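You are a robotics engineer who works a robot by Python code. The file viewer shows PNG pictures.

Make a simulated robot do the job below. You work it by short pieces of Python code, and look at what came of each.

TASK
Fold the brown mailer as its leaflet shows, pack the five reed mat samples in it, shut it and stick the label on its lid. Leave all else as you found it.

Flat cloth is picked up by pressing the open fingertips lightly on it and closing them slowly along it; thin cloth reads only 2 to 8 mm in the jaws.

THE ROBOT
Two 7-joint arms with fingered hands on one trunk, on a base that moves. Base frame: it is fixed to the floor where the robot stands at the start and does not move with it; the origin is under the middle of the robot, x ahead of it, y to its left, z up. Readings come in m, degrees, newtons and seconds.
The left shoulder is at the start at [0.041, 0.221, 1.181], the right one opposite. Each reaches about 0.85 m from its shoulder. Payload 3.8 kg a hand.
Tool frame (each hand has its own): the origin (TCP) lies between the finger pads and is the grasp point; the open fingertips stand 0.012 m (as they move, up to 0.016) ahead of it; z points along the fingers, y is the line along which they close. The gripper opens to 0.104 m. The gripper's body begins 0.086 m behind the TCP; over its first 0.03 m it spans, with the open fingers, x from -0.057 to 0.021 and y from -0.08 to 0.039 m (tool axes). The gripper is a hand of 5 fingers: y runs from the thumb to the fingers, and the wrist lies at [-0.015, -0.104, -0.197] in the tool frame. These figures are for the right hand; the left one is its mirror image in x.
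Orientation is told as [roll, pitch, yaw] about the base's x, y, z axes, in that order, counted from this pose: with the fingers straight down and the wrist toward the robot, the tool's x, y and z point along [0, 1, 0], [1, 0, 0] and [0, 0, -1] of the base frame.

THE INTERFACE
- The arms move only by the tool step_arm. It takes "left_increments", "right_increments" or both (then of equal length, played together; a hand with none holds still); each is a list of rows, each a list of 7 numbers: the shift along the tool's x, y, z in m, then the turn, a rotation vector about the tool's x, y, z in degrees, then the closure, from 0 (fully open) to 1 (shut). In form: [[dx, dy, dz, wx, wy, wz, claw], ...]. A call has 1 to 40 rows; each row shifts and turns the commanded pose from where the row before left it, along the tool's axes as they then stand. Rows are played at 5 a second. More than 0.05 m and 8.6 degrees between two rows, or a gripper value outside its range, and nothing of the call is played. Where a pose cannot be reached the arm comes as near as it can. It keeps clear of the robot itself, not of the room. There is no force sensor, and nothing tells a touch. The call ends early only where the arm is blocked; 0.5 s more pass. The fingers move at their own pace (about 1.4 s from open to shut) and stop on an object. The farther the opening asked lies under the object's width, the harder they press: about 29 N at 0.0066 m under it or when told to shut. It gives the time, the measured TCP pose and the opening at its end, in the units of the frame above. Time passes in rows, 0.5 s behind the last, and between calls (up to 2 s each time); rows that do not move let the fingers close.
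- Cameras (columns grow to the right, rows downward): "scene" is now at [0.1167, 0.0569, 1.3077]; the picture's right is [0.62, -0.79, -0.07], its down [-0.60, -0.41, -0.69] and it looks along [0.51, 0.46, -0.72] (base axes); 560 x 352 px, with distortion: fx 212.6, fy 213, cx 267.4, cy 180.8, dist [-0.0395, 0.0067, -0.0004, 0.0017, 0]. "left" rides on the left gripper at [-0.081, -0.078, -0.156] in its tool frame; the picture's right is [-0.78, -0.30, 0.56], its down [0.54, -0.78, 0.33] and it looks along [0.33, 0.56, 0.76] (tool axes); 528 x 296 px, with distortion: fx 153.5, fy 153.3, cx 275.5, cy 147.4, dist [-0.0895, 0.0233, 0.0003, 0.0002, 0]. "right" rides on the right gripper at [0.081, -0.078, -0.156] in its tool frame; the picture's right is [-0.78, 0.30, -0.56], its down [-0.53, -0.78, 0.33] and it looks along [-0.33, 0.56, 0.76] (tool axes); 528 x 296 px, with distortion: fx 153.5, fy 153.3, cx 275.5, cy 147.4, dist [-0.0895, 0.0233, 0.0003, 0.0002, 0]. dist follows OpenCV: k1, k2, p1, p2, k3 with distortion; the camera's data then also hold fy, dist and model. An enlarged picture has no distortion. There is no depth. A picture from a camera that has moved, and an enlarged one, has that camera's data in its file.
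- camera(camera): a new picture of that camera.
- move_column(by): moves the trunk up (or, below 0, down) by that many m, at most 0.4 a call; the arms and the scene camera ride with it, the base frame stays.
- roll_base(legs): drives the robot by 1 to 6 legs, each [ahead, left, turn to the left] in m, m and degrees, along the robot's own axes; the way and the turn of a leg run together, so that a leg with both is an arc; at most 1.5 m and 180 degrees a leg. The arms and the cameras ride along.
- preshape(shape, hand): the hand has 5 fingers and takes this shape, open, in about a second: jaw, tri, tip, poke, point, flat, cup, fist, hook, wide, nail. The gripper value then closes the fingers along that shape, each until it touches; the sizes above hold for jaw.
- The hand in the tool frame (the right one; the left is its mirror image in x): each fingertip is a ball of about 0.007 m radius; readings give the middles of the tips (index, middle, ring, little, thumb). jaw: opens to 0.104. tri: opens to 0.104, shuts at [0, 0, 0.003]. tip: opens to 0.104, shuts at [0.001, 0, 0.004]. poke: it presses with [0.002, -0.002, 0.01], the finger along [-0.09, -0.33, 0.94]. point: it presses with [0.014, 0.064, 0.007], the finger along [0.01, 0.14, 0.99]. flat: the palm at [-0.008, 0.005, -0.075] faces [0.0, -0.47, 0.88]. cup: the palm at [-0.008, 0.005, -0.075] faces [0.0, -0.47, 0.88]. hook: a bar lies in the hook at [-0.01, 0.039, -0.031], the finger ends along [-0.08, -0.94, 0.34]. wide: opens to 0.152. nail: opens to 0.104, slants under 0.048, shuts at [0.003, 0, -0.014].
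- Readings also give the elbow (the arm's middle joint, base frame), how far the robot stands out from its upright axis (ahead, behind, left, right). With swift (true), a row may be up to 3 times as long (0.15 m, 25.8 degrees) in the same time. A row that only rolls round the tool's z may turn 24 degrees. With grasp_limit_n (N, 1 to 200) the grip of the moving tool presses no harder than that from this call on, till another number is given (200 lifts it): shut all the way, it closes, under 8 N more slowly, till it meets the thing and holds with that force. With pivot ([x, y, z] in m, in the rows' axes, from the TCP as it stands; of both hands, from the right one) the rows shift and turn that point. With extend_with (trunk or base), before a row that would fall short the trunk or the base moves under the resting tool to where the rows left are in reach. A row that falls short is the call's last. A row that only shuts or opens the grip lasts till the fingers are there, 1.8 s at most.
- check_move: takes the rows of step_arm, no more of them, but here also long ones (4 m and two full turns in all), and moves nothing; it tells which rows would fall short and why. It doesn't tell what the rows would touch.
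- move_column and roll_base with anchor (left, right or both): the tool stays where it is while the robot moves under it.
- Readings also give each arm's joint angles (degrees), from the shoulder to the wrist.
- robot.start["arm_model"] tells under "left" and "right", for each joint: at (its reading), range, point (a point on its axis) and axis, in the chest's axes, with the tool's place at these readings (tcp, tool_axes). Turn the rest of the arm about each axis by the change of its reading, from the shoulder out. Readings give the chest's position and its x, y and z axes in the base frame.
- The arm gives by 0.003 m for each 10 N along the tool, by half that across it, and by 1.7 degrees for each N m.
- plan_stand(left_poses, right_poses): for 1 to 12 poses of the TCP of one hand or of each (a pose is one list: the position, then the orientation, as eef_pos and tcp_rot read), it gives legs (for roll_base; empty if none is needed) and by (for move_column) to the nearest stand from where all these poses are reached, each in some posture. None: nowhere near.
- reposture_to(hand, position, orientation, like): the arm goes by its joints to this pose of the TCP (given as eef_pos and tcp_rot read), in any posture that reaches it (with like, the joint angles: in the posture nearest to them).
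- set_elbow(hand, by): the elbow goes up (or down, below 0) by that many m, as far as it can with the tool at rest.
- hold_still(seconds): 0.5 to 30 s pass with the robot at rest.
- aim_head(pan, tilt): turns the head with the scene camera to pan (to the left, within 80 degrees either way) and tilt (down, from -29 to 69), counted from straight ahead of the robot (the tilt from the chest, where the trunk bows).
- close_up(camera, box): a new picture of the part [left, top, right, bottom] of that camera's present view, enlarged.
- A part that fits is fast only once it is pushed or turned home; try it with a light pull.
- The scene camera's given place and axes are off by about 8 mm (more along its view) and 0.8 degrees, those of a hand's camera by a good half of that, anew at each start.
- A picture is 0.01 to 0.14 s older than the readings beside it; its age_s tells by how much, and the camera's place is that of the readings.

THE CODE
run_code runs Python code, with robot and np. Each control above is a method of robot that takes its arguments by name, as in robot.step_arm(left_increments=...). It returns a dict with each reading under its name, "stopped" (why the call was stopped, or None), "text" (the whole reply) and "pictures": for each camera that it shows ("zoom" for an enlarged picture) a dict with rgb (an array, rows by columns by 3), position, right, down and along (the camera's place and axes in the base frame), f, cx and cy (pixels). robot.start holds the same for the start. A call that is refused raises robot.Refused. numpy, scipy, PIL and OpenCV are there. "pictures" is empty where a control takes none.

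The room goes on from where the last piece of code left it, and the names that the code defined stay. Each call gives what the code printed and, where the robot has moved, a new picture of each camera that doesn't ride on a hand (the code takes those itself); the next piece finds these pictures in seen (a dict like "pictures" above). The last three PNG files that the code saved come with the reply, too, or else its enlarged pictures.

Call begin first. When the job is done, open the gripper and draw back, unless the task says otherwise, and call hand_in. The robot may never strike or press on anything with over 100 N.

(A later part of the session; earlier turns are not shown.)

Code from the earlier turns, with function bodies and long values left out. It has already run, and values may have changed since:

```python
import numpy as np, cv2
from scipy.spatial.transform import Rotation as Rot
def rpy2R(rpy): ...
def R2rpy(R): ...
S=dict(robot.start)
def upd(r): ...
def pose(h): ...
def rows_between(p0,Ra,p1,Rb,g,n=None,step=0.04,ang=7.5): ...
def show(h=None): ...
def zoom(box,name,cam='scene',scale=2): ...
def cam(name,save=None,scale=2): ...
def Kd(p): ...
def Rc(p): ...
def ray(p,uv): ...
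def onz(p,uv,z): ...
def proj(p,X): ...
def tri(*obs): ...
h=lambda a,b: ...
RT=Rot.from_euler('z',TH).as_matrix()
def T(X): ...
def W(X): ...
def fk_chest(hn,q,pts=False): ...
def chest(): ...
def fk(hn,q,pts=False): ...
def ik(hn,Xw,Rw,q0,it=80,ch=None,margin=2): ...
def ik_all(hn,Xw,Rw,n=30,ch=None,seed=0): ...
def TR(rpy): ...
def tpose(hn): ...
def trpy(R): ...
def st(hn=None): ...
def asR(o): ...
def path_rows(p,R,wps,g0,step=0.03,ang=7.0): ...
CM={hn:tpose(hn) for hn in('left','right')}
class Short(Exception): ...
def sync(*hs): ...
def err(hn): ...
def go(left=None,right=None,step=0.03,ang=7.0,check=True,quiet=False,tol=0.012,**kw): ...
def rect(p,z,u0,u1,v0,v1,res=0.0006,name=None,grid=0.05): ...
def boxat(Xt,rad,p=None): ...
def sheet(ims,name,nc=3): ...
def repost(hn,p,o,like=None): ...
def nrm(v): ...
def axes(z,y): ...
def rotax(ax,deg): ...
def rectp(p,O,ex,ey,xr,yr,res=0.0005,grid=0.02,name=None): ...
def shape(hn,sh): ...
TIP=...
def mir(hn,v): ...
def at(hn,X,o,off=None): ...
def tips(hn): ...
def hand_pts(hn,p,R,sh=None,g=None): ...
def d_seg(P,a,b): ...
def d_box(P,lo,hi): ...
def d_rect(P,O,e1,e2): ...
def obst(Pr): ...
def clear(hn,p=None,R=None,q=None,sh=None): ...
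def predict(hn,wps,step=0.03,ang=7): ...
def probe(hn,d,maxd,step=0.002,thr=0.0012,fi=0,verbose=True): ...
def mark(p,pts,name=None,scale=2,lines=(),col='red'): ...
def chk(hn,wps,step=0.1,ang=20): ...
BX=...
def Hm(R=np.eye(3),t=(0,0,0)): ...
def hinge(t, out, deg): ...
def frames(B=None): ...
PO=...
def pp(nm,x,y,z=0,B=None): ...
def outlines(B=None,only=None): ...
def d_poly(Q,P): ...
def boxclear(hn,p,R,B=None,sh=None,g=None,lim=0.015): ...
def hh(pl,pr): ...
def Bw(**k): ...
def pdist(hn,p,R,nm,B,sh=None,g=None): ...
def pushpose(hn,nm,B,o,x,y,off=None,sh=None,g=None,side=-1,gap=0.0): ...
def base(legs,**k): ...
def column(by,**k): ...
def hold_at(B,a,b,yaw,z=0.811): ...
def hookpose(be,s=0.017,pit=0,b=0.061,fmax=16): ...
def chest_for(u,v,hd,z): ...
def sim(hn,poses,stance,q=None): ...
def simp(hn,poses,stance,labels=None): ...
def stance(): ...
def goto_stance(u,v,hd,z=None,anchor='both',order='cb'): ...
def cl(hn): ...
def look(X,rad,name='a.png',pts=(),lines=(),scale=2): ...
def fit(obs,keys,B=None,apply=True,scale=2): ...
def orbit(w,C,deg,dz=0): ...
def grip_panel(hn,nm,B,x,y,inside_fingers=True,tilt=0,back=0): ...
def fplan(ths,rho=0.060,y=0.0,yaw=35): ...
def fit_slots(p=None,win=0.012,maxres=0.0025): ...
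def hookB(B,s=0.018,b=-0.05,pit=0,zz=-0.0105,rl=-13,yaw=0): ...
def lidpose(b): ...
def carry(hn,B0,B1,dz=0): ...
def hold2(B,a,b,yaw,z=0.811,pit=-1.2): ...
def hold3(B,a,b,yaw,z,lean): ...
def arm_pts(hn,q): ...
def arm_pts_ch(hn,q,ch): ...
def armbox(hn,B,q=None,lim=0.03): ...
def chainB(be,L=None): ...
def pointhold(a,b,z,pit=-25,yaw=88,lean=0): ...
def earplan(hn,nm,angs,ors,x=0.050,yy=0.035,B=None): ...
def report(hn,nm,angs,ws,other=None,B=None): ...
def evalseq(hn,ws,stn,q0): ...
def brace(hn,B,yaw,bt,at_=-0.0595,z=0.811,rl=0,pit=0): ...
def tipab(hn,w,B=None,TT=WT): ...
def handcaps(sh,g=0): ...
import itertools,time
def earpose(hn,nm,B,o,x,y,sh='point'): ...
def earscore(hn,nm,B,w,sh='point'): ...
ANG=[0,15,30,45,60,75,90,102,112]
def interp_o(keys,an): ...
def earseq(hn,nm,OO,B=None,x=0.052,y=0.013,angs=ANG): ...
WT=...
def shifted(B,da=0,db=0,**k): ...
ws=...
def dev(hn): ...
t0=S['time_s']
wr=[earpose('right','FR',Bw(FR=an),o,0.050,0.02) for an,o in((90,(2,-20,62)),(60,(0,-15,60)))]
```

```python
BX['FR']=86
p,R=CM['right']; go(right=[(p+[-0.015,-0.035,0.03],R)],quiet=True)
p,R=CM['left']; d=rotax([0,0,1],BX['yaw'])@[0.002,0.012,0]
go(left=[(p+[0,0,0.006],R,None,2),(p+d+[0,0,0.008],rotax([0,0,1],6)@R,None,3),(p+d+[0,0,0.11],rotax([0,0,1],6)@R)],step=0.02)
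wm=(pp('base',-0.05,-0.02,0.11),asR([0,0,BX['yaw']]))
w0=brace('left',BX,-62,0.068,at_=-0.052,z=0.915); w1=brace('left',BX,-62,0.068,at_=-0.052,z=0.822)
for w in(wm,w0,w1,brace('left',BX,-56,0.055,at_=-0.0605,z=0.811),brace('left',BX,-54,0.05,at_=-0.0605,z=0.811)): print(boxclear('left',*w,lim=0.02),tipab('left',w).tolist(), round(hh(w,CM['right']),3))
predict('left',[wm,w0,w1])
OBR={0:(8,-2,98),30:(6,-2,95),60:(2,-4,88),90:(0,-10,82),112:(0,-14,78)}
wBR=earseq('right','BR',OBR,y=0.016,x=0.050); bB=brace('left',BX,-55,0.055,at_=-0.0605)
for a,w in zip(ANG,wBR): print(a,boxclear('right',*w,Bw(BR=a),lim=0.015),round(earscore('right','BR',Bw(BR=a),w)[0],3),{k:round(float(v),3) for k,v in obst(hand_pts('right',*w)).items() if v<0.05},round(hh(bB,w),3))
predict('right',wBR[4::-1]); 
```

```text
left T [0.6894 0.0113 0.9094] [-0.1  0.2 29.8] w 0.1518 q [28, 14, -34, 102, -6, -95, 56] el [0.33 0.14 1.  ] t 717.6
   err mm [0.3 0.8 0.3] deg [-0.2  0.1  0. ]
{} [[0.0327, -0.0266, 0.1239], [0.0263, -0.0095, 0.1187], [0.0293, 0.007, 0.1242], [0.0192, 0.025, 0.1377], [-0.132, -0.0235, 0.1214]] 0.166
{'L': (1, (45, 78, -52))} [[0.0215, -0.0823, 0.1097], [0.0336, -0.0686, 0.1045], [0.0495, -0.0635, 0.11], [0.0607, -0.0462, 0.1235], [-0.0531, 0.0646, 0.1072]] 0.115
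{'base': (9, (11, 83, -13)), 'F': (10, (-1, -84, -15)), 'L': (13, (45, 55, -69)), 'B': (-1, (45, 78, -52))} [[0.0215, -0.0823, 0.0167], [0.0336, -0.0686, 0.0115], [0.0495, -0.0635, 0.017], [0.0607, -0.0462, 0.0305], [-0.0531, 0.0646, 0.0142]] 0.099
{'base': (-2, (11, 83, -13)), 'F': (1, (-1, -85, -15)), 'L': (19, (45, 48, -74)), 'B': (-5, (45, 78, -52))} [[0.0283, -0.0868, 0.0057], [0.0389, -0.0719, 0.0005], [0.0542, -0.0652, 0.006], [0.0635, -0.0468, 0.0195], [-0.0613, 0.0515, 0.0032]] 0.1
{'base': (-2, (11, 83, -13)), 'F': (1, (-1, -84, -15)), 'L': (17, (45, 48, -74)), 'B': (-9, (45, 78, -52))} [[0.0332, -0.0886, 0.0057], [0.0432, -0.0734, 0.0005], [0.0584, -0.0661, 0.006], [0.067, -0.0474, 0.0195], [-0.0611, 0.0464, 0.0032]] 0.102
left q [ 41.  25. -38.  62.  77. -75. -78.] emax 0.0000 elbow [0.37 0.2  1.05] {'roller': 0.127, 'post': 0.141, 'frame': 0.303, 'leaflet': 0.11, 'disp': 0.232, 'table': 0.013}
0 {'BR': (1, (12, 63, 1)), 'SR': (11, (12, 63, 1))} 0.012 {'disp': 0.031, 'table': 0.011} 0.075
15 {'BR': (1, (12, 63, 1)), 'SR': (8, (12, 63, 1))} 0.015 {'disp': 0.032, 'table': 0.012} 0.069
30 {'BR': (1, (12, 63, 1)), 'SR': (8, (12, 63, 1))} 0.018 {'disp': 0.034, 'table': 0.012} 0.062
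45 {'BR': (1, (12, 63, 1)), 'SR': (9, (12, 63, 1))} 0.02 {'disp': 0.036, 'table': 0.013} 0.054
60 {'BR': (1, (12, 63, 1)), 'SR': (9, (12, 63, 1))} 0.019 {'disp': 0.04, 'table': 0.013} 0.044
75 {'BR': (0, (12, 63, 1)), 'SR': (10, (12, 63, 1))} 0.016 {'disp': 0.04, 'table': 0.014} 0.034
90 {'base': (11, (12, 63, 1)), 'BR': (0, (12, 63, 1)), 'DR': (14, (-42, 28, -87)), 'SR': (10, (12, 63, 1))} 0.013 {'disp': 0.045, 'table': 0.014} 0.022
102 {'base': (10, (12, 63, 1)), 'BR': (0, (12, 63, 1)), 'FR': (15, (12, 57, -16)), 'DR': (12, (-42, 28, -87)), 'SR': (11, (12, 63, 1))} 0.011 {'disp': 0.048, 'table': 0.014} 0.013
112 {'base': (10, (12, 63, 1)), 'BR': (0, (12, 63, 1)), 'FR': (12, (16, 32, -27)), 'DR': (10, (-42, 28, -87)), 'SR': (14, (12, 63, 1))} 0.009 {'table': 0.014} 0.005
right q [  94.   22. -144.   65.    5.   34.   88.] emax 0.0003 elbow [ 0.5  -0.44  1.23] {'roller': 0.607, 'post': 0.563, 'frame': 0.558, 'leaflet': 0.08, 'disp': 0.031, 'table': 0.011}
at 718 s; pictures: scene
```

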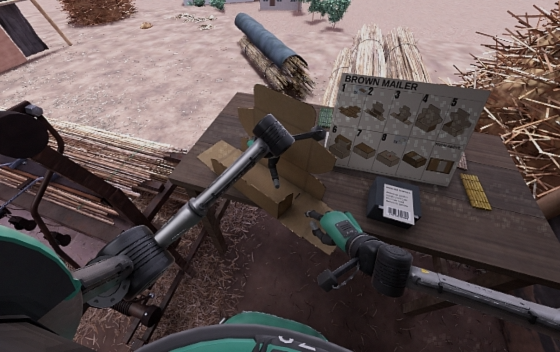

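```python
def tipab(hn,w,B=None,TT=None):
    TT=WT if TT is None else TT
    F=frames(B)['base']; return np.array([F[:3,:3].T@(w[0]+w[1]@mir(hn,t)-F[:3,3]) for t in TT]).round(4)
w0=brace('left',BX,-68,0.078,at_=-0.053,z=0.915); w1=brace('left',BX,-68,0.078,at_=-0.053,z=0.822)
w2=brace('left',BX,-60,0.066,at_=-0.060,z=0.817); w3=brace('left',BX,-60,0.066,at_=-0.060,z=0.806)
for w in(w0,w1,w2): print(boxclear('left',*w,lim=0.02),tipab('left',w).tolist())
predict('left',[wm,w0,w1,w2])
go(left=[wm,w0],quiet=True)
go(left=[w1,(*w2,None,3)],step=0.02); print(dev('left'))
go(left=[(*w3,None,4)]); print(dev('left'))
look([0.70,-0.02,0.86],0.2,'a.png',lines=outlines())
```

```text
{'L': (15, (45, 78, -52))} [[0.0043, -0.0792, 0.1097], [0.0204, -0.0726, 0.109], [0.0358, -0.0663, 0.1127], [0.0494, -0.0534, 0.1312], [-0.053, 0.078, 0.111]]
{'base': (9, (11, 83, -13)), 'F': (9, (-1, -84, -15)), 'B': (13, (45, 78, -52))} [[0.0043, -0.0792, 0.0167], [0.0204, -0.0726, 0.016], [0.0358, -0.0663, 0.0197], [0.0494, -0.0534, 0.0382], [-0.053, 0.078, 0.018]]
{'base': (4, (11, 83, -13)), 'F': (2, (-1, -85, -15)), 'B': (2, (45, 78, -52))} [[0.0187, -0.0816, 0.0117], [0.0336, -0.0729, 0.011], [0.0481, -0.0646, 0.0147], [0.0597, -0.0499, 0.0332], [-0.06, 0.066, 0.013]]
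left q [ 40.  26. -38.  64.  76. -74. -76.] emax 0.0000 elbow [0.36 0.2  1.05] {'roller': 0.124, 'post': 0.138, 'frame': 0.303, 'leaflet': 0.113, 'disp': 0.233, 'table': 0.008}
left T [0.6802 0.0369 0.8016] [  0.1  -0.3 -83.1] w 0.1518 q [39, 25, -36, 65, 75, -75, -76] el [0.36 0.2  1.04] t 723.7
   err mm [-0.6  0.2 -0.2] deg [-0.3 -0.1 -0.1]
[[1.2, 0.4, -0.6], [0.0, 0.0, 0.0], [0.0, 0.0, 0.0], [0.8, 1.0, -1.5], [-0.2, 0.5, -0.8]]
left T [0.6808 0.0371 0.7961] [  0.4  -0.8 -83.1] w 0.1519 q [39, 25, -36, 63, 75, -74, -78] el [0.36 0.2  1.04] t 725.0
   err mm [-0.1  0.4  5.3] deg [-0.7 -0.5 -0.1]
[[1.2, 0.4, -0.6], [-0.2, 0.8, -0.2], [0.0, 0.0, 0.0], [0.8, 1.0, -1.5], [0.4, 0.2, 1.0]]
at 725 s; pictures: scene, a.png
```

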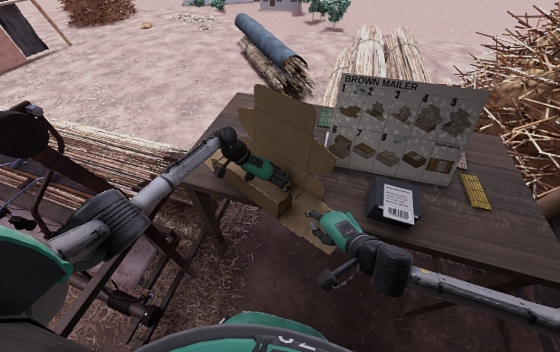

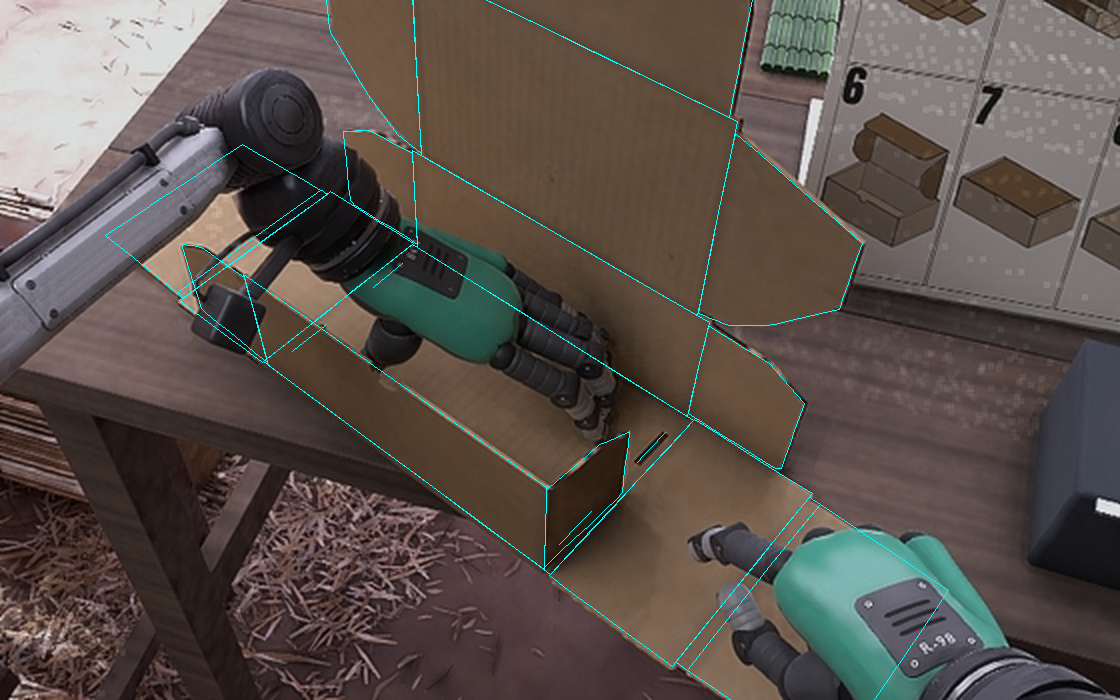

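```python
def tipw(hn,a,b,z,o,B=None,off=None):
    B=B or BX; return at(hn,pp('base',a,b,z,B),[o[0],o[1],o[2]+B['yaw']],off)
def dense(hn,ws,n=4):
    p,R=CM[hn]; out=[]
    for w in ws:
        p1=np.array(w[0],float);R1=asR(w[1]); rv=Rot.from_matrix(R.T@R1).as_rotvec()
        for t in np.linspace(0,1,n+1)[1:]: out.append((p+(p1-p)*t,R@Rot.from_rotvec(rv*t).as_matrix()))
        p,R=p1,R1
    return out
def pathrep(hn,ws,B=None,n=4,lim=0.015):
    oh='left' if hn=='right' else 'right'; best={}; q=np.array(S[hn+'_joint angles'],float); em=0
    for i,w in enumerate(dense(hn,ws,n)):
        q,e=ik(hn,W(w[0]),RT@w[1],q); em=max(em,e)
        d={k:v[0] for k,v in boxclear(hn,*w,B,lim=lim).items()}
        d.update({'arm'+k:v for k,v in armbox(hn,B or BX,q,lim).items()})
        d.update({k:round(v*1000) for k,v in clear(hn,*w,q)[2].items() if v<0.05})
        h=hh(w,CM[oh]) if hn=='left' else hh(CM[oh],w)
        if h<0.04: d['hh']=round(h*1000)
        for k,v in d.items():
            if k not in best or v<best[k][0]: best[k]=(v,round((i+1)/n,2))
    print(hn,best,'q',q.round(0).astype(int).tolist(),'emax %.4f'%em)
ws=[tipw('right',0.02,-0.20,0.04,(6,-2,90)),tipw('right',0.095,-0.198,0.04,OBR[0]),tipw('right',0.095,-0.165,0.018,OBR[0])]
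pathrep('right',ws)
```

```text
right {'table': (14, 3.0), 'disp': (11, 2.0), 'BR': (11, 1.75)} q [74, 32, -103, 60, 131, -44, -66] emax 0.0003
at 725 s; pictures: none, as the robot has not moved
```

```python
ws=[tipw('right',0.02,-0.198,0.06,(6,0,90)),tipw('right',0.095,-0.197,0.06,(8,0,98)),tipw('right',0.096,-0.18,0.035,(8,0,98)),tipw('right',0.094,-0.165,0.018,OBR[0])]
pathrep('right',ws)
go(right=ws[:2],step=0.02)
look([0.70,-0.12,0.86],0.2,'a.png',lines=outlines(),pts=[tips('right')[0]])
```

```text
right {'disp': (19, 2.0), 'BR': (10, 1.75), 'table': (14, 4.0)} q [74, 32, -102, 61, 131, -44, -65] emax 0.0002
right T [ 0.7041 -0.2448  0.8645] [ 8.5 -0.2 75. ] w 0.0959 q [80, 41, -102, 73, 125, -47, -57] el [ 0.46 -0.52  1.19] t 727.6
   err mm [-2.1  1.7  1.4] deg [ 0.3  0.4 -0. ]
at 728 s; pictures: scene, a.png
```

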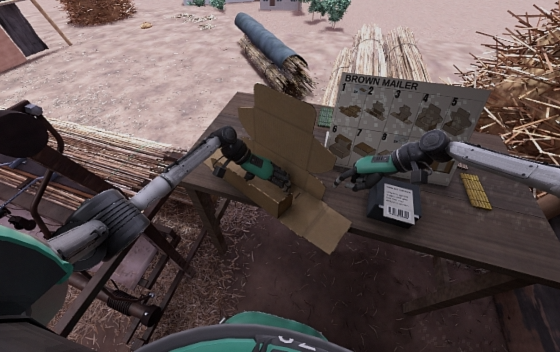

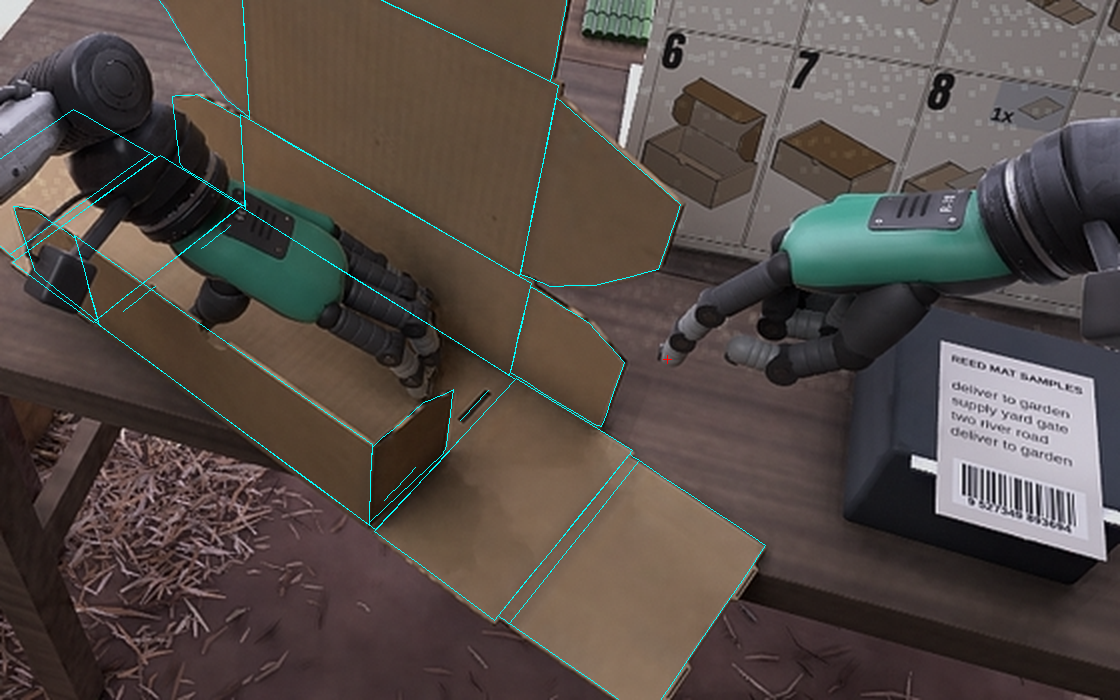

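```python
wBR=earseq('right','BR',OBR,y=0.016,x=0.050)
go(right=ws[2:],step=0.015,quiet=True)
go(right=[(*w,None,4) for w in wBR[:4]])
print(np.array(S['right_fingertips'][0]),dev('left'))
look([0.70,-0.08,0.86],0.17,'a.png',lines=outlines(Bw(BR=45)))
```

```text
right T [ 0.665  -0.1862  0.8177] [ 4.2 -3.2 68.4] w 0.0959 q [81, 40, -114, 85, 116, -23, -40] el [ 0.46 -0.51  1.19] t 732.8
   err mm [-1.2  0.8 -0.1] deg [ 0.3  0.1 -0.1]
[ 0.0136  0.0639 -0.0003] [[1.2, 0.4, -0.6], [0.5, 0.1, 0.7], [0.0, 0.0, 0.0], [1.0, 2.9, -2.3], [0.9, 0.4, 0.3]]
at 733 s; pictures: scene, a.png
```

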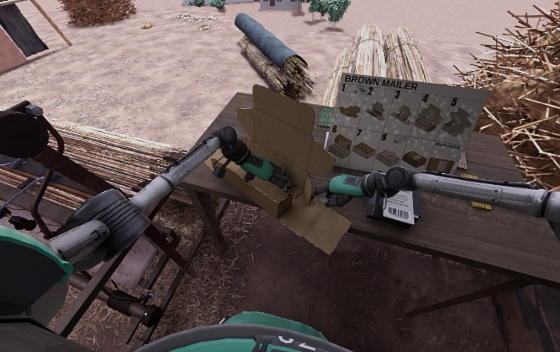

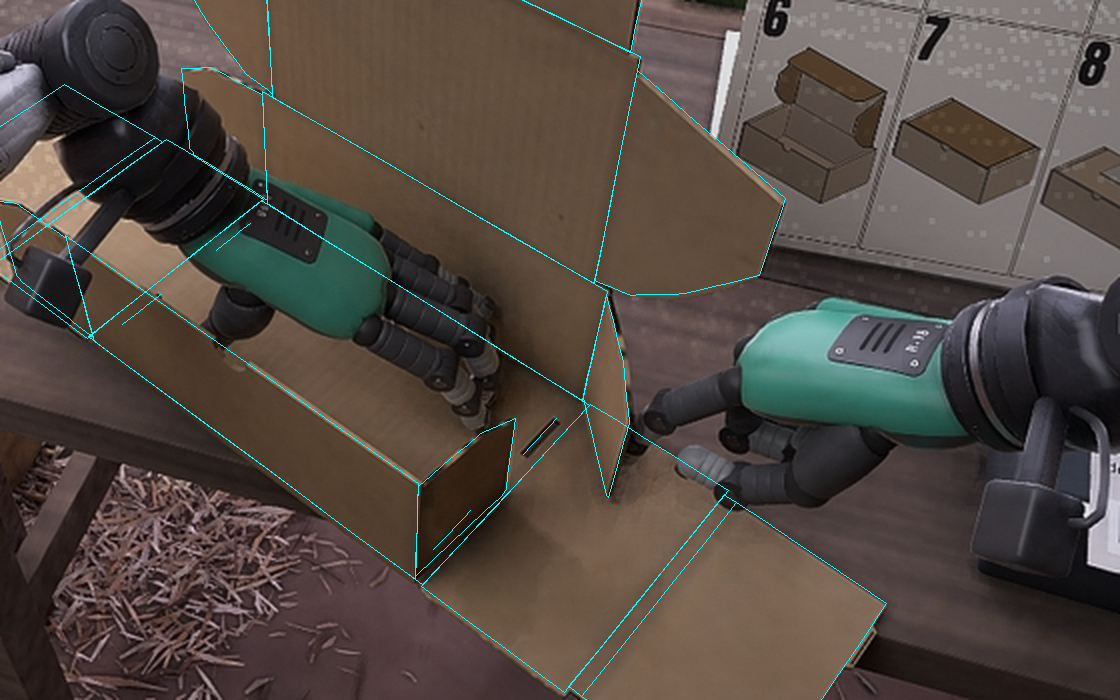

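```python
wBR=earseq('right','BR',OBR,y=0.016,x=0.050,angs=[60,75,90,101,110])
print([round(hh(tpose('left'),w),3) for w in wBR])
go(right=[(*w,None,4) for w in wBR]); t0=S['time_s']
print(np.array(S['right_fingertips'][0]),dev('left'))
look([0.68,-0.06,0.85],0.14,'a.png',lines=outlines(Bw(BR=110)))
```

```text
[0.05, 0.038, 0.025, 0.016, 0.008]
right T [ 0.6502 -0.1253  0.8089] [  0.2 -13.9  55.4] w 0.0 q [60, 40, -95, 95, 36, -18, 31] el [ 0.43 -0.52  1.12] t 737.5
   err mm [-1.8  1.6  0.9] deg [0.3 0.  0.1]
[ 0.0136  0.0639 -0.0003] [[1.2, 0.4, -0.6], [0.5, 0.1, 0.7], [0.0, 0.0, 0.0], [0.3, 0.0, 0.6], [0.9, 0.4, 0.3]]
at 737 s; pictures: scene, a.png
```

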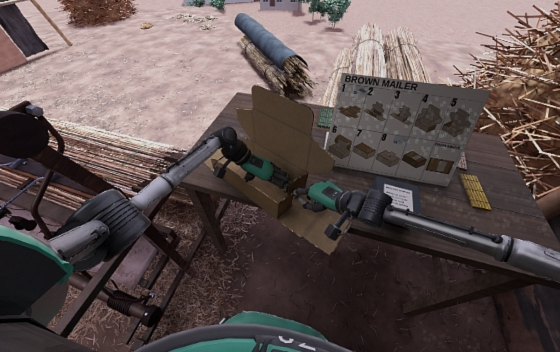

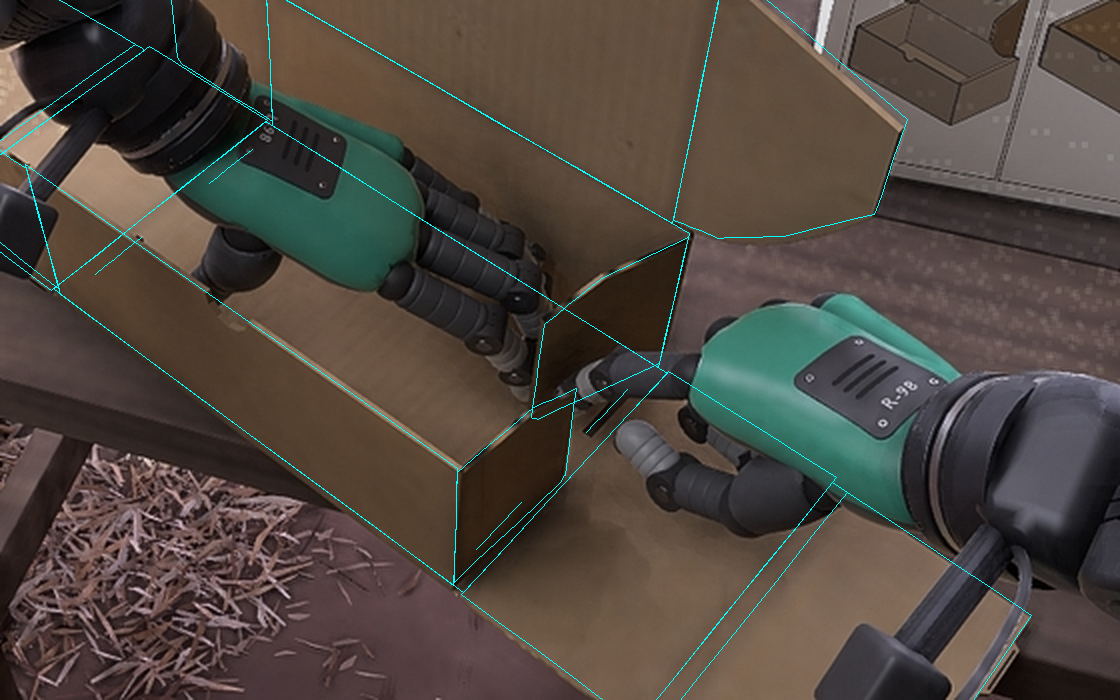

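```python
upd(robot.hold_still(seconds=14))
wr=[earpose('right','BR',Bw(BR=an),o,0.050,y) for an,o,y in((90,(0,-10,82),0.018),(60,(0,-6,82),0.025))]
go(right=[(*w,None,4) for w in wr],quiet=True)
p,R=CM['right']; w=(p+[-0.06,-0.01,0.08],asR([0,-10,45])); pathrep('right',[w],Bw(BR=86))
go(right=[w]); BX['BR']=86
look([0.68,-0.03,0.85],0.17,'a.png',lines=outlines())
```

```text
right {'table': (44, 0.25)} q [69, 59, -97, 126, 28, -38, 50] emax 0.0002
right T [ 0.5892 -0.1806  0.9039] [  0.1 -10.   45.1] w 0.0 q [68, 59, -96, 126, 28, -39, 50] el [ 0.4  -0.59  1.17] t 754.9
   err mm [-1.2  1.8 -0.9] deg [0.1 0.1 0.1]
at 755 s; pictures: scene, a.png
```

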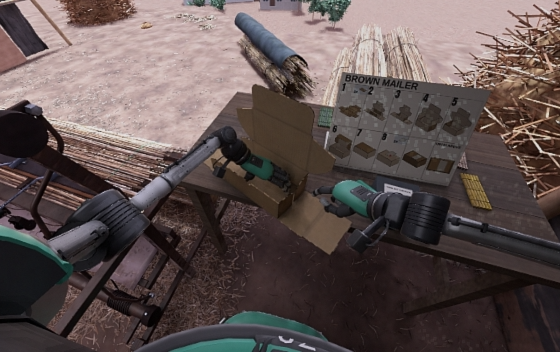

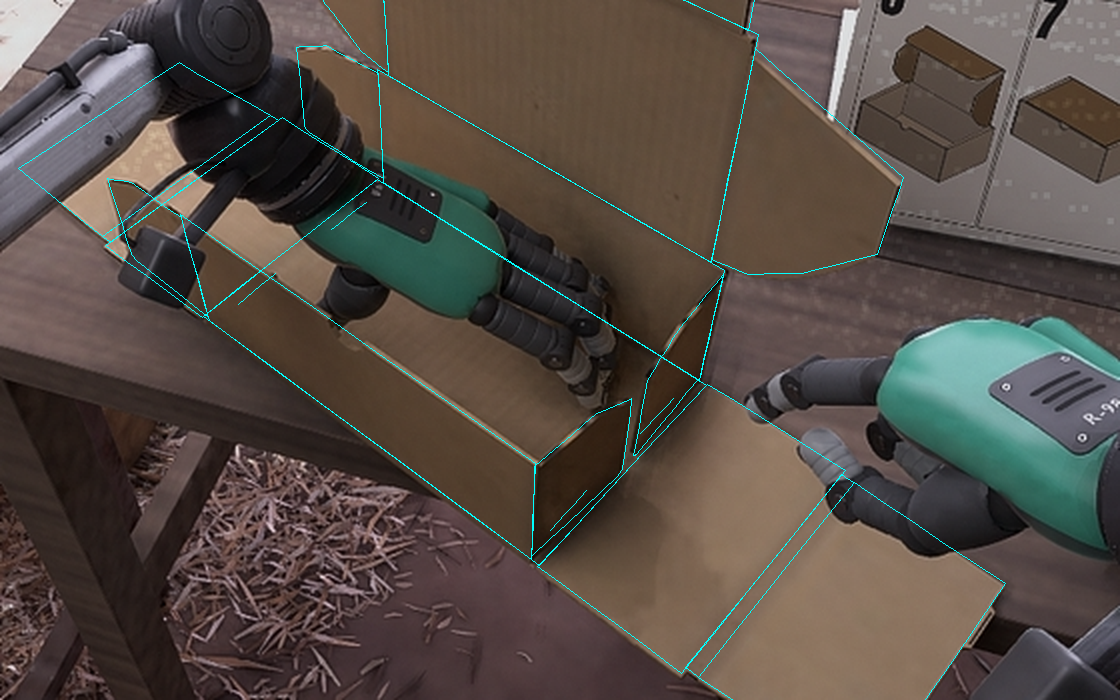

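```python
def flapclear(B):
    P=np.vstack([np.linspace(a,b,8) for o in outlines(B) for a,b in zip(o[:-1],o[1:])]); 
    return {k:round(float(v),3) for k,v in obst(np.c_[P,np.full(len(P),0.005)]).items() if k in('leaflet','disp','post')}
B1=Bw(u=0.697,v=0.050,yaw=-8); B2=Bw(u=0.692,v=0.050,yaw=10)
for B_ in(BX,B1,Bw(u=0.695,v=0.05,yaw=0),B2): print(flapclear(B_))
# right hand out of the flap's way is not needed: it is 7 cm above it
p,R=CM['left']; go(left=[(p+[0,0,0.009],R,None,3)],quiet=True)
w=carry('left',BX,B1); pathrep('left',[w],B1,n=1)
go(left=[(*w,None,10)])
look([0.70,0.03,0.85],0.3,'a.png',lines=outlines(B1))
```

```text
{'post': 0.247, 'leaflet': 0.099, 'disp': 0.03}
{'post': 0.17, 'leaflet': 0.077, 'disp': 0.039}
{'post': 0.141, 'leaflet': 0.06, 'disp': 0.045}
{'post': 0.125, 'leaflet': 0.028, 'disp': 0.039}
left {'base': (2, 1.0), 'F': (2, 1.0), 'B': (2, 1.0), 'table': (6, 1.0)} q [33, 29, -34, 74, 70, -67, -60] emax 0.0001
left T [0.6773 0.0462 0.8021] [  0.   -0.1 -68.2] w 0.1518 q [33, 30, -34, 74, 71, -66, -60] el [0.33 0.22 1.04] t 758.2
   err mm [-1.9  0.5  2.3] deg [-0.1 -0.  -0.2]
at 758 s; pictures: scene, a.png
```

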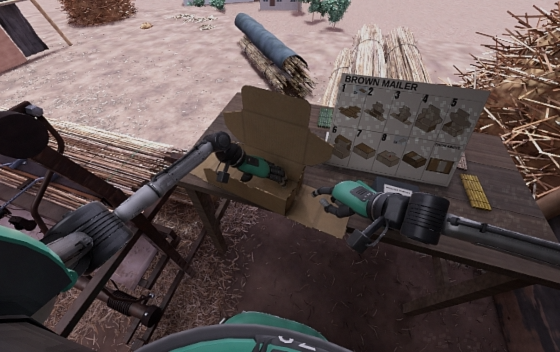

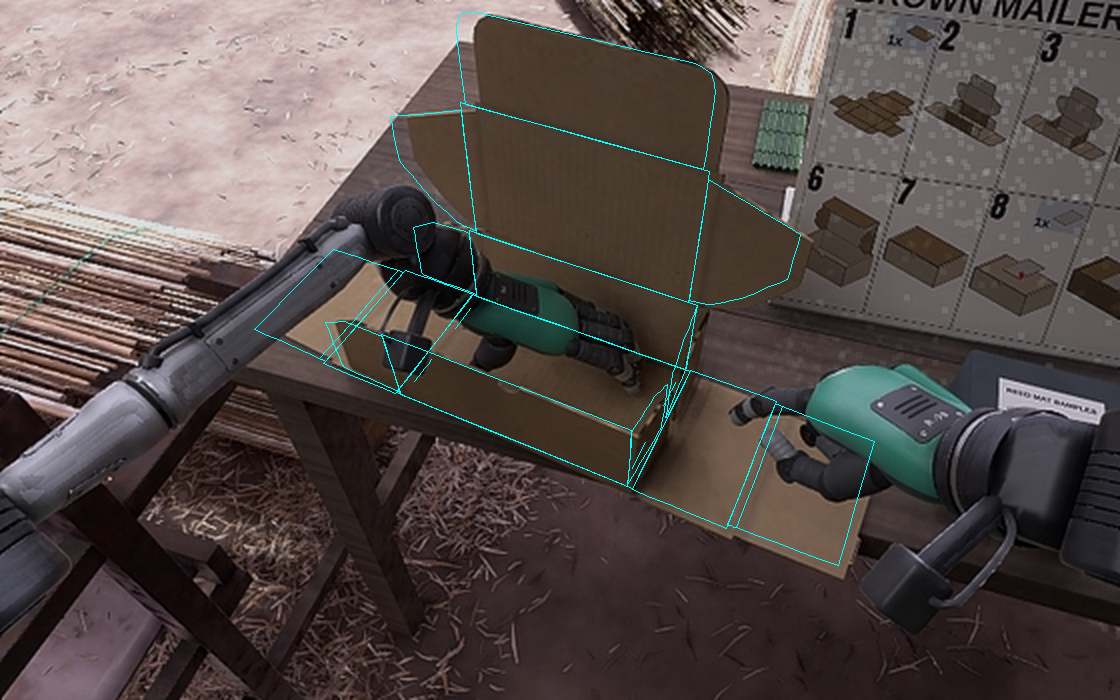

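```python
Bc=Bw(u=0.697,v=0.041,yaw=-9.5); B2=Bw(u=0.690,v=0.044,yaw=9.5)
print(flapclear(B2))
w=carry('left',Bc,B2)
go(left=[(*w,None,12)])
BX.update(B2)
look([0.70,0.03,0.85],0.3,'a.png',lines=outlines())
```

```text
{'post': 0.13, 'leaflet': 0.033, 'disp': 0.033}
left T [0.6711 0.0439 0.801 ] [  0.1  -0.2 -49.1] w 0.1518 q [25, 32, -32, 86, 58, -58, -35] el [0.3  0.23 1.02] t 761.0
   err mm [-0.6  1.2  1.2] deg [-0.1 -0.2 -0.1]
at 761 s; pictures: scene, a.png
```

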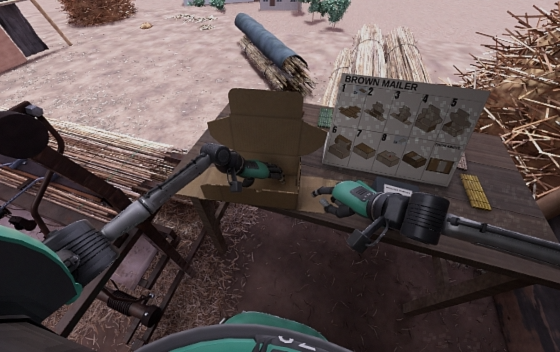

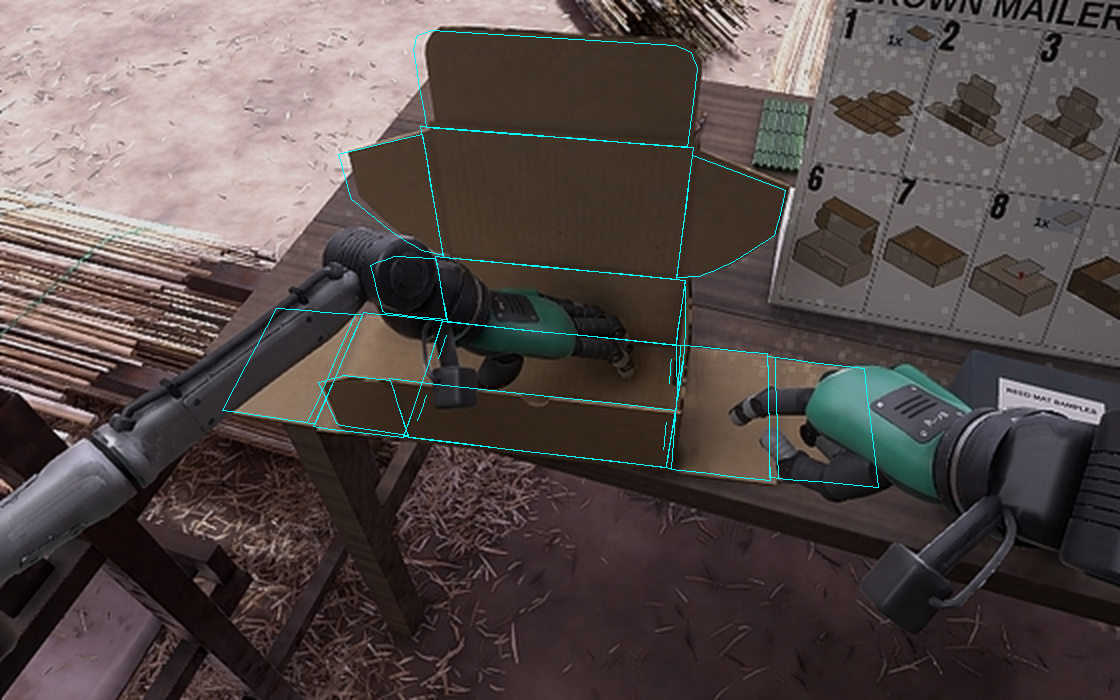

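```python
BX.update(shifted(BX,0,-0.004))
p,R=CM['left']; R2=rotax([0,0,1],-7)@R; d=rotax([0,0,1],BX['yaw'])@[-0.002,0.004,0]
ws=[(p+d+[0,0,0.008],R2),(p+d+[0,0,0.11],R2),([0.60,0.13,0.93],[0,-8,-40]),([0.53,0.17,0.92],[0,-12,-18])]
pathrep('left',ws)
go(left=[(*ws[0],None,3),ws[1]],step=0.02,quiet=True); go(left=ws[2:])
shape('left','point'); shape('right','wide')
def mo(OO): return {k:(-v[0],v[1],-v[2]) for k,v in OO.items()}
OFL=mo({0:(0,-15,25),30:(0,-15,30),60:(0,-15,45),90:(0,-15,60),112:(0,-16,62)}); OBL=mo(OBR)
wFL=earseq('left','FL',OFL,y=0.016,x=0.05); wBL=earseq('left','BL',OBL,y=0.016,x=0.05)
rF=brace('right',BX,-46,0.078,at_=-0.060); rB=brace('right',BX,60,-0.066,at_=-0.060)
for stn in((0.17,-0.03,0,1.25),(0.18,-0.08,0,1.25),(0.18,-0.14,4,1.25),(0.18,-0.06,-8,1.25)):
    print(stn); simp('right',[rF,rB],stn,['rF','rB']); simp('left',[wFL[0],wFL[4],wFL[-1],wBL[-1],wBL[4],wBL[0]],stn,['F0','F60','F112','B112','B60','B0'])
print(S['trunk travel left (down, up)'])
look([0.70,0.03,0.85],0.3,'a.png',lines=outlines())
```

```text
left {'base': (4, 0.25), 'F': (0, 0.25), 'B': (4, 0.25), 'table': (8, 0.25), 'L': (12, 1.25)} q [-37, 49, 21, 133, 52, -44, -3] emax 0.0002
left T [0.5295 0.1708 0.9212] [  0.1 -12.2 -18. ] w 0.1518 q [-37, 46, 21, 134, 52, -46, -5] el [0.07 0.29 1.08] t 765.4
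   err mm [-0.5  0.8  1.2] deg [ 0.  -0.2  0. ]
(0.17, -0.03, 0, 1.25)
   r rF [55, -13, -79, 46, 13, -84, 102] e0.000 table 0.144
   r rB [69, 13, -98, 64, 90, -33, -25] e0.000 table 0.145
   l F0 [-32, 31, 2, 123, 27, -32, -1] e0.000 post 0.107
   l F60 [-6, 60, -21, 106, 72, -22, -26] e0.000 post 0.045
   l F112 [11, 52, -29, 92, 96, -37, -60] e0.000 post 0.032
   l B112 [32, 41, -34, 67, 101, -61, -80] e0.000 post 0.020
   l B60 [47, 37, -41, 49, 95, -76, -87] e0.000 roller 0.016
   l B0 [65, 24, -46, 19, 88, -88, -102] e0.050 post 0.068
(0.18, -0.08, 0, 1.25)
   r rF [60, -21, -90, 37, 24, -81, 108] e0.010 table 0.149
   r rB [74, 4, -108, 59, 95, -28, -20] e0.000 table 0.146
   l F0 [-37, 36, 9, 120, 41, -28, -9] e0.000 post 0.107
   l F60 [-13, 64, -14, 103, 95, -21, -48] e0.000 post 0.056
   l F112 [5, 53, -20, 90, 103, -42, -69] e0.000 post 0.054
   l B112 [30, 43, -28, 63, 102, -66, -86] e0.000 post 0.048
   l B60 [47, 39, -37, 44, 94, -80, -94] e0.000 roller 0.052
   l B0 [64, 28, -42, 19, 84, -92, -106] e0.058 post 0.092
(0.18, -0.14, 4, 1.25)
   r rF [58, -21, -83, 36, 18, -82, 109] e0.044 table 0.151
   r rB [69, -1, -99, 51, 85, -32, -16] e0.000 table 0.147
   l F0 [-34, 46, 9, 113, 60, -25, -21] e0.000 post 0.108
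   l F60 [-7, 56, -9, 92, 100, -35, -62] e0.000 post 0.059
   l F112 [12, 48, -18, 78, 103, -54, -77] e0.000 post 0.061
   l B112 [41, 37, -28, 44, 99, -75, -96] e0.000 post 0.084
   l B60 [60, 30, -35, 19, 87, -86, -108] e0.013 post 0.099
   l B0 [65, 28, -39, 19, 77, -95, -110] e0.090 post 0.122
(0.18, -0.06, -8, 1.25)
   r rF [60, -21, -94, 41, 25, -79, 107] e0.031 table 0.147
   r rB [71, -4, -105, 50, 102, -32, -33] e0.000 table 0.143
   l F0 [-47, 28, 16, 125, 37, -26, -8] e0.000 post 0.107
   l F60 [-28, 85, -18, 109, 76, 6, -11] e0.000 roller -0.005
   l F112 [42, 80, -83, 97, -10, 17, 69] e0.000 roller -0.023
   l B112 [56, 68, -88, 74, -27, 42, 78] e0.000 roller -0.016
   l B60 [65, 62, -92, 60, -40, 58, 82] e0.000 roller 0.002
   l B0 [69, 30, -94, 4, -39, 88, 66] e0.029 post 0.101
[-0.322, 0.134]
at 768 s; pictures: scene, a.png
```

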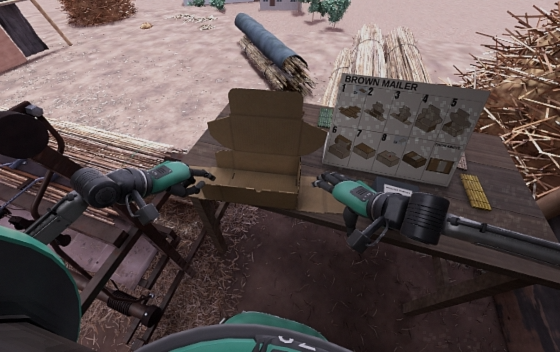

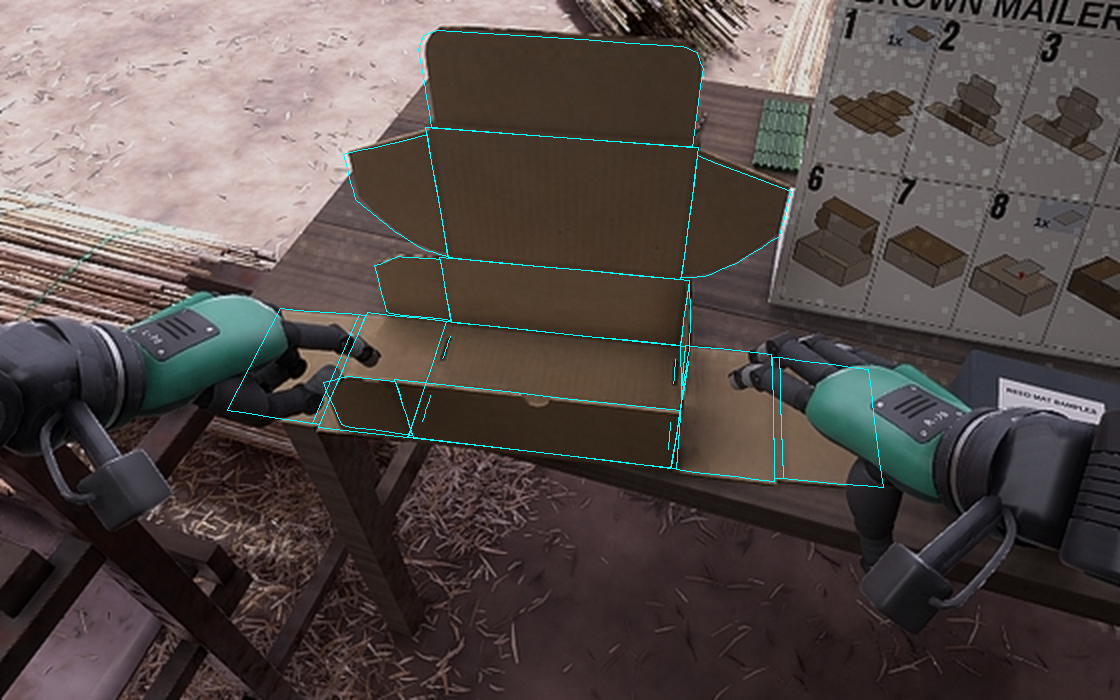

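```python
OBL={0:(-9,-4,-92),30:(-7,-4,-90),60:(-2,-6,-85),90:(0,-10,-80),112:(0,-14,-76)}
wBL=earseq('left','BL',OBL,y=0.016,x=0.052)
for a,w in zip(ANG,wBL):
    H=hand_pts('left',*w); F=frames(Bw(BL=a)); tip=w[0]+w[1]@mir('left',TIP['point']); dt=np.linalg.norm(H[:,:3]-tip,axis=1)
    Q=(H[:,:3]-F['BL'][:3,3])@F['BL'][:3,:3]; d=d_poly(Q,PO['BL'])-H[:,3]-0.002
    print(a,'shaft',(d[dt>0.02].min()*1000).round(1),boxclear('left',*w,Bw(BL=a),lim=0.02),round(hh(w,rB),3))
res=[]
qL=np.array([10,45,-20,90,100,-45,-70.]); qR=np.array([69,13,-98,64,90,-33,-25.])
for stn in itertools.product((0.18,0.22,0.25),(-0.14,-0.10,-0.06),(-6,0,6),(1.15,1.2,1.25)):
    m,qs=evalseq('left',[wBL[-1],wBL[4],wBL[2],wBL[0]],stn,qL)
    if m<0: continue
    m2,q2=evalseq('right',[rB],stn,qR)
    if m2<0: continue
    m3,q3=evalseq('left',[wFL[-1],wFL[4],wFL[0]],stn,qL)
    res.append((round(min(m,m3),3),round(m,3),stn,qs[-1].round(0).astype(int).tolist(),q2[0].round(0).astype(int).tolist()))
res.sort(reverse=True)
for r in res[:12]: print(r)
```

```text
0 shaft 3.8 {'BL': (1, (-12, 63, 1)), 'SL': (11, (-12, 63, 1))} 0.086
15 shaft 5.7 {'BL': (1, (-12, 63, 1)), 'SL': (8, (-12, 63, 1))} 0.08
30 shaft 7.4 {'BL': (1, (-12, 63, 1)), 'SL': (8, (-12, 63, 1))} 0.071
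45 shaft 8.3 {'BL': (1, (-12, 63, 1)), 'SL': (9, (-12, 63, 1))} 0.061
60 shaft 9.3 {'BL': (1, (-12, 63, 1)), 'SL': (9, (-12, 63, 1))} 0.05
75 shaft 10.9 {'base': (17, (-12, 63, 1)), 'BL': (1, (-12, 63, 1)), 'SL': (10, (-12, 63, 1))} 0.038
90 shaft 12.2 {'base': (11, (-12, 63, 1)), 'BL': (0, (-12, 63, 1)), 'DL': (16, (42, 28, -87)), 'SL': (10, (-12, 63, 1))} 0.024
102 shaft 13.3 {'base': (10, (-12, 63, 1)), 'BL': (0, (-12, 63, 1)), 'DL': (15, (42, 28, -87)), 'SL': (11, (-12, 63, 1))} 0.014
112 shaft 13.8 {'base': (10, (-12, 63, 1)), 'BL': (0, (-12, 63, 1)), 'DL': (13, (42, 28, -87)), 'SL': (15, (-12, 63, 1))} 0.005
(np.float64(0.039), np.float64(0.039), (0.25, -0.14, 0, 1.2), [63, 38, -36, 22, 88, -98, -106], [78, 5, -105, 79, 65, -35, 16])
(np.float64(0.035), np.float64(0.035), (0.25, -0.14, 6, 1.15), [65, 38, -37, 35, 90, -102, -96], [85, 16, -101, 95, 60, -42, 27])
(np.float64(0.035), np.float64(0.035), (0.22, -0.14, 0, 1.15), [67, 41, -35, 28, 89, -102, -99], [85, 6, -101, 82, 71, -40, 13])
(np.float64(0.025), np.float64(0.025), (0.25, -0.14, -6, 1.2), [48, 51, -30, 39, 96, -97, -100], [77, -3, -104, 73, 71, -36, 8])
(np.float64(0.024), np.float64(0.024), (0.25, -0.1, 6, 1.2), [65, 30, -40, 24, 88, -96, -101], [79, 20, -105, 92, 59, -36, 22])
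(np.float64(0.024), np.float64(0.024), (0.22, -0.1, 0, 1.2), [70, 31, -39, 11, 87, -96, -107], [79, 10, -104, 79, 72, -34, 6])
(np.float64(0.023), np.float64(0.023), (0.25, -0.14, 0, 1.15), [55, 49, -31, 47, 95, -101, -92], [85, 8, -102, 89, 64, -41, 21])
(np.float64(0.022), np.float64(0.022), (0.22, -0.14, -6, 1.15), [55, 53, -30, 41, 96, -101, -95], [84, -2, -100, 75, 75, -40, 6])
(np.float64(0.019), np.float64(0.019), (0.22, -0.1, 6, 1.15), [70, 32, -40, 30, 89, -100, -95], [86, 22, -102, 95, 66, -39, 19])
(np.float64(0.014), np.float64(0.014), (0.18, -0.1, -6, 1.15), [65, 44, -33, 30, 90, -100, -95], [83, 2, -98, 72, 83, -41, -6])
(np.float64(0.013), np.float64(0.013), (0.25, -0.1, -6, 1.25), [48, 43, -32, 31, 93, -91, -102], [71, 1, -106, 70, 74, -30, -1])
(np.float64(0.01), np.float64(0.01), (0.25, -0.1, 0, 1.2), [53, 42, -34, 42, 93, -95, -94], [79, 12, -105, 86, 64, -35, 15])
at 768 s; pictures: none, as the robot has not moved
```

```python
OBL={0:(-19,0,-55),30:(-13,-2,-58),60:(-5,-7,-62),90:(0,-13,-66),112:(0,-17,-68)}
wBL=earseq('left','BL',OBL,y=0.016,x=0.054)
def shaft(hn,nm,w,B):
    H=hand_pts(hn,*w); F=frames(B); tip=w[0]+w[1]@mir(hn,TIP['point']); dt=np.linalg.norm(H[:,:3]-tip,axis=1)
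    Q=(H[:,:3]-F[nm][:3,3])@F[nm][:3,:3]; d=d_poly(Q,PO[nm])-H[:,3]-0.002; return (d[dt>0.02].min()*1000).round(1)
for a,w in zip(ANG,wBL): print(a,'shaft',shaft('left','BL',w,Bw(BL=a)),boxclear('left',*w,Bw(BL=a,FL=86),lim=0.02),round(hh(w,rB),3))
res=[]
for stn in itertools.product((0.18,0.22),(-0.17,-0.14,-0.10),(-6,0,6),(1.2,1.25)):
    m,qs=evalseq('left',[wBL[-1],wBL[4],wBL[2],wBL[0]],stn,qL)
    if m<0: continue
    m2,q2=evalseq('right',[rB],stn,qR)
    if m2<0: continue
    m3,q3=evalseq('left',[wFL[-1],wFL[4],wFL[0]],stn,qL)
    res.append((round(float(min(m,m3)),3),round(float(m),3),stn,qs[-1].round(0).astype(int).tolist(),q2[0].round(0).astype(int).tolist()))
res.sort(reverse=True)
for r in res[:12]: print(r)
```

```text
0 shaft 0.8 {'BL': (1, (-12, 63, 1)), 'SL': (10, (-12, 63, 1))} 0.088
15 shaft 3.0 {'BL': (1, (-12, 63, 1)), 'SL': (8, (-12, 63, 1))} 0.082
30 shaft 4.9 {'BL': (1, (-12, 63, 1)), 'SL': (8, (-12, 63, 1))} 0.073
45 shaft 6.3 {'BL': (1, (-12, 63, 1)), 'SL': (9, (-12, 63, 1))} 0.063
60 shaft 7.9 {'BL': (1, (-12, 63, 1)), 'SL': (9, (-12, 63, 1))} 0.051
75 shaft 10.4 {'base': (18, (-12, 63, 1)), 'BL': (1, (-12, 63, 1)), 'SL': (10, (-12, 63, 1))} 0.038
90 shaft 12.7 {'base': (11, (-12, 63, 1)), 'FL': (13, (-12, 60, -8)), 'BL': (1, (-12, 63, 1)), 'SL': (10, (-12, 63, 1))} 0.025
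102 shaft 14.4 {'base': (10, (-12, 63, 1)), 'FL': (8, (-12, 54, -24)), 'BL': (0, (-12, 63, 1)), 'SL': (11, (-12, 63, 1))} 0.014
112 shaft 15.2 {'base': (10, (-12, 63, 1)), 'FL': (5, (-16, 32, -27)), 'BL': (0, (-12, 63, 1)), 'SL': (15, (-12, 63, 1))} 0.005
(0.055, 0.055, (0.22, -0.17, 0, 1.25), [53, 40, -32, 20, 94, -82, -79], [69, -8, -103, 52, 80, -31, -7])
(0.055, 0.055, (0.18, -0.17, 0, 1.2), [64, 39, -33, 16, 90, -85, -76], [75, -8, -99, 52, 84, -36, -11])
(0.053, 0.053, (0.22, -0.14, 6, 1.25), [58, 32, -36, 19, 91, -80, -76], [72, 6, -106, 67, 72, -29, 6])
(0.053, 0.053, (0.22, -0.17, 6, 1.2), [55, 41, -33, 36, 92, -85, -68], [79, 5, -104, 72, 69, -35, 13])
(0.052, 0.052, (0.22, -0.17, -6, 1.25), [37, 52, -25, 37, 102, -79, -73], [66, -18, -101, 41, 86, -33, -20])
(0.051, 0.051, (0.18, -0.14, 6, 1.2), [70, 29, -37, 11, 88, -83, -76], [78, 8, -101, 68, 78, -34, 0])
(0.051, 0.051, (0.18, -0.17, -6, 1.2), [47, 52, -27, 36, 98, -84, -69], [73, -18, -97, 40, 89, -39, -22])
(0.048, 0.048, (0.22, -0.17, 0, 1.2), [43, 52, -27, 47, 99, -83, -64], [77, -3, -103, 65, 75, -35, 5])
(0.046, 0.046, (0.22, -0.14, 0, 1.25), [43, 44, -30, 39, 96, -78, -69], [70, -2, -104, 59, 78, -31, -5])
(0.046, 0.046, (0.18, -0.14, 0, 1.2), [53, 44, -31, 37, 94, -82, -65], [76, -1, -100, 60, 83, -36, -8])
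(0.043, 0.043, (0.22, -0.14, 6, 1.2), [50, 43, -32, 47, 93, -82, -61], [79, 11, -104, 79, 68, -34, 14])
(0.039, 0.039, (0.22, -0.17, -6, 1.2), [30, 62, -23, 54, 108, -78, -64], [75, -12, -102, 57, 80, -36, -4])
at 768 s; pictures: none, as the robot has not moved
```

```python
p,R=CM['right']; go(right=[(p+[-0.03,0.02,0.05],R)],quiet=True)
p,R=CM['left']; go(left=[(p+[0.0,0.0,0.01],R)],quiet=True)
goto_stance(0.22,-0.15,0,None,anchor='both'); sync()
upd(robot.aim_head(pan=20,tilt=50))
pa=look([0.70,0.06,0.85],0.25,'a.png',lines=outlines())
```

```text
base None [ 0.222 -0.147  0.   ] -0.2
left err [-0.3 -0.6  0.2] [-0.2  0.2 -0. ] {}
right err [-0.8  1.1  1.1] [ 0.1  0.2 -0.3] {}
left T [0.5297 0.1694 0.9302] [ -0.2 -11.9 -18. ] w 0.096 q [-53, 36, 37, 141, 60, -45, -13] el [0.07 0.26 1.1 ] t 772.8
right T [ 0.5596 -0.1612  0.9559] [ 0.2 -9.9 44.7] w 0.1511 q [70, 55, -94, 139, 27, -53, 55] el [ 0.42 -0.59  1.17] t 772.8
at 774 s; pictures: scene, a.png
```

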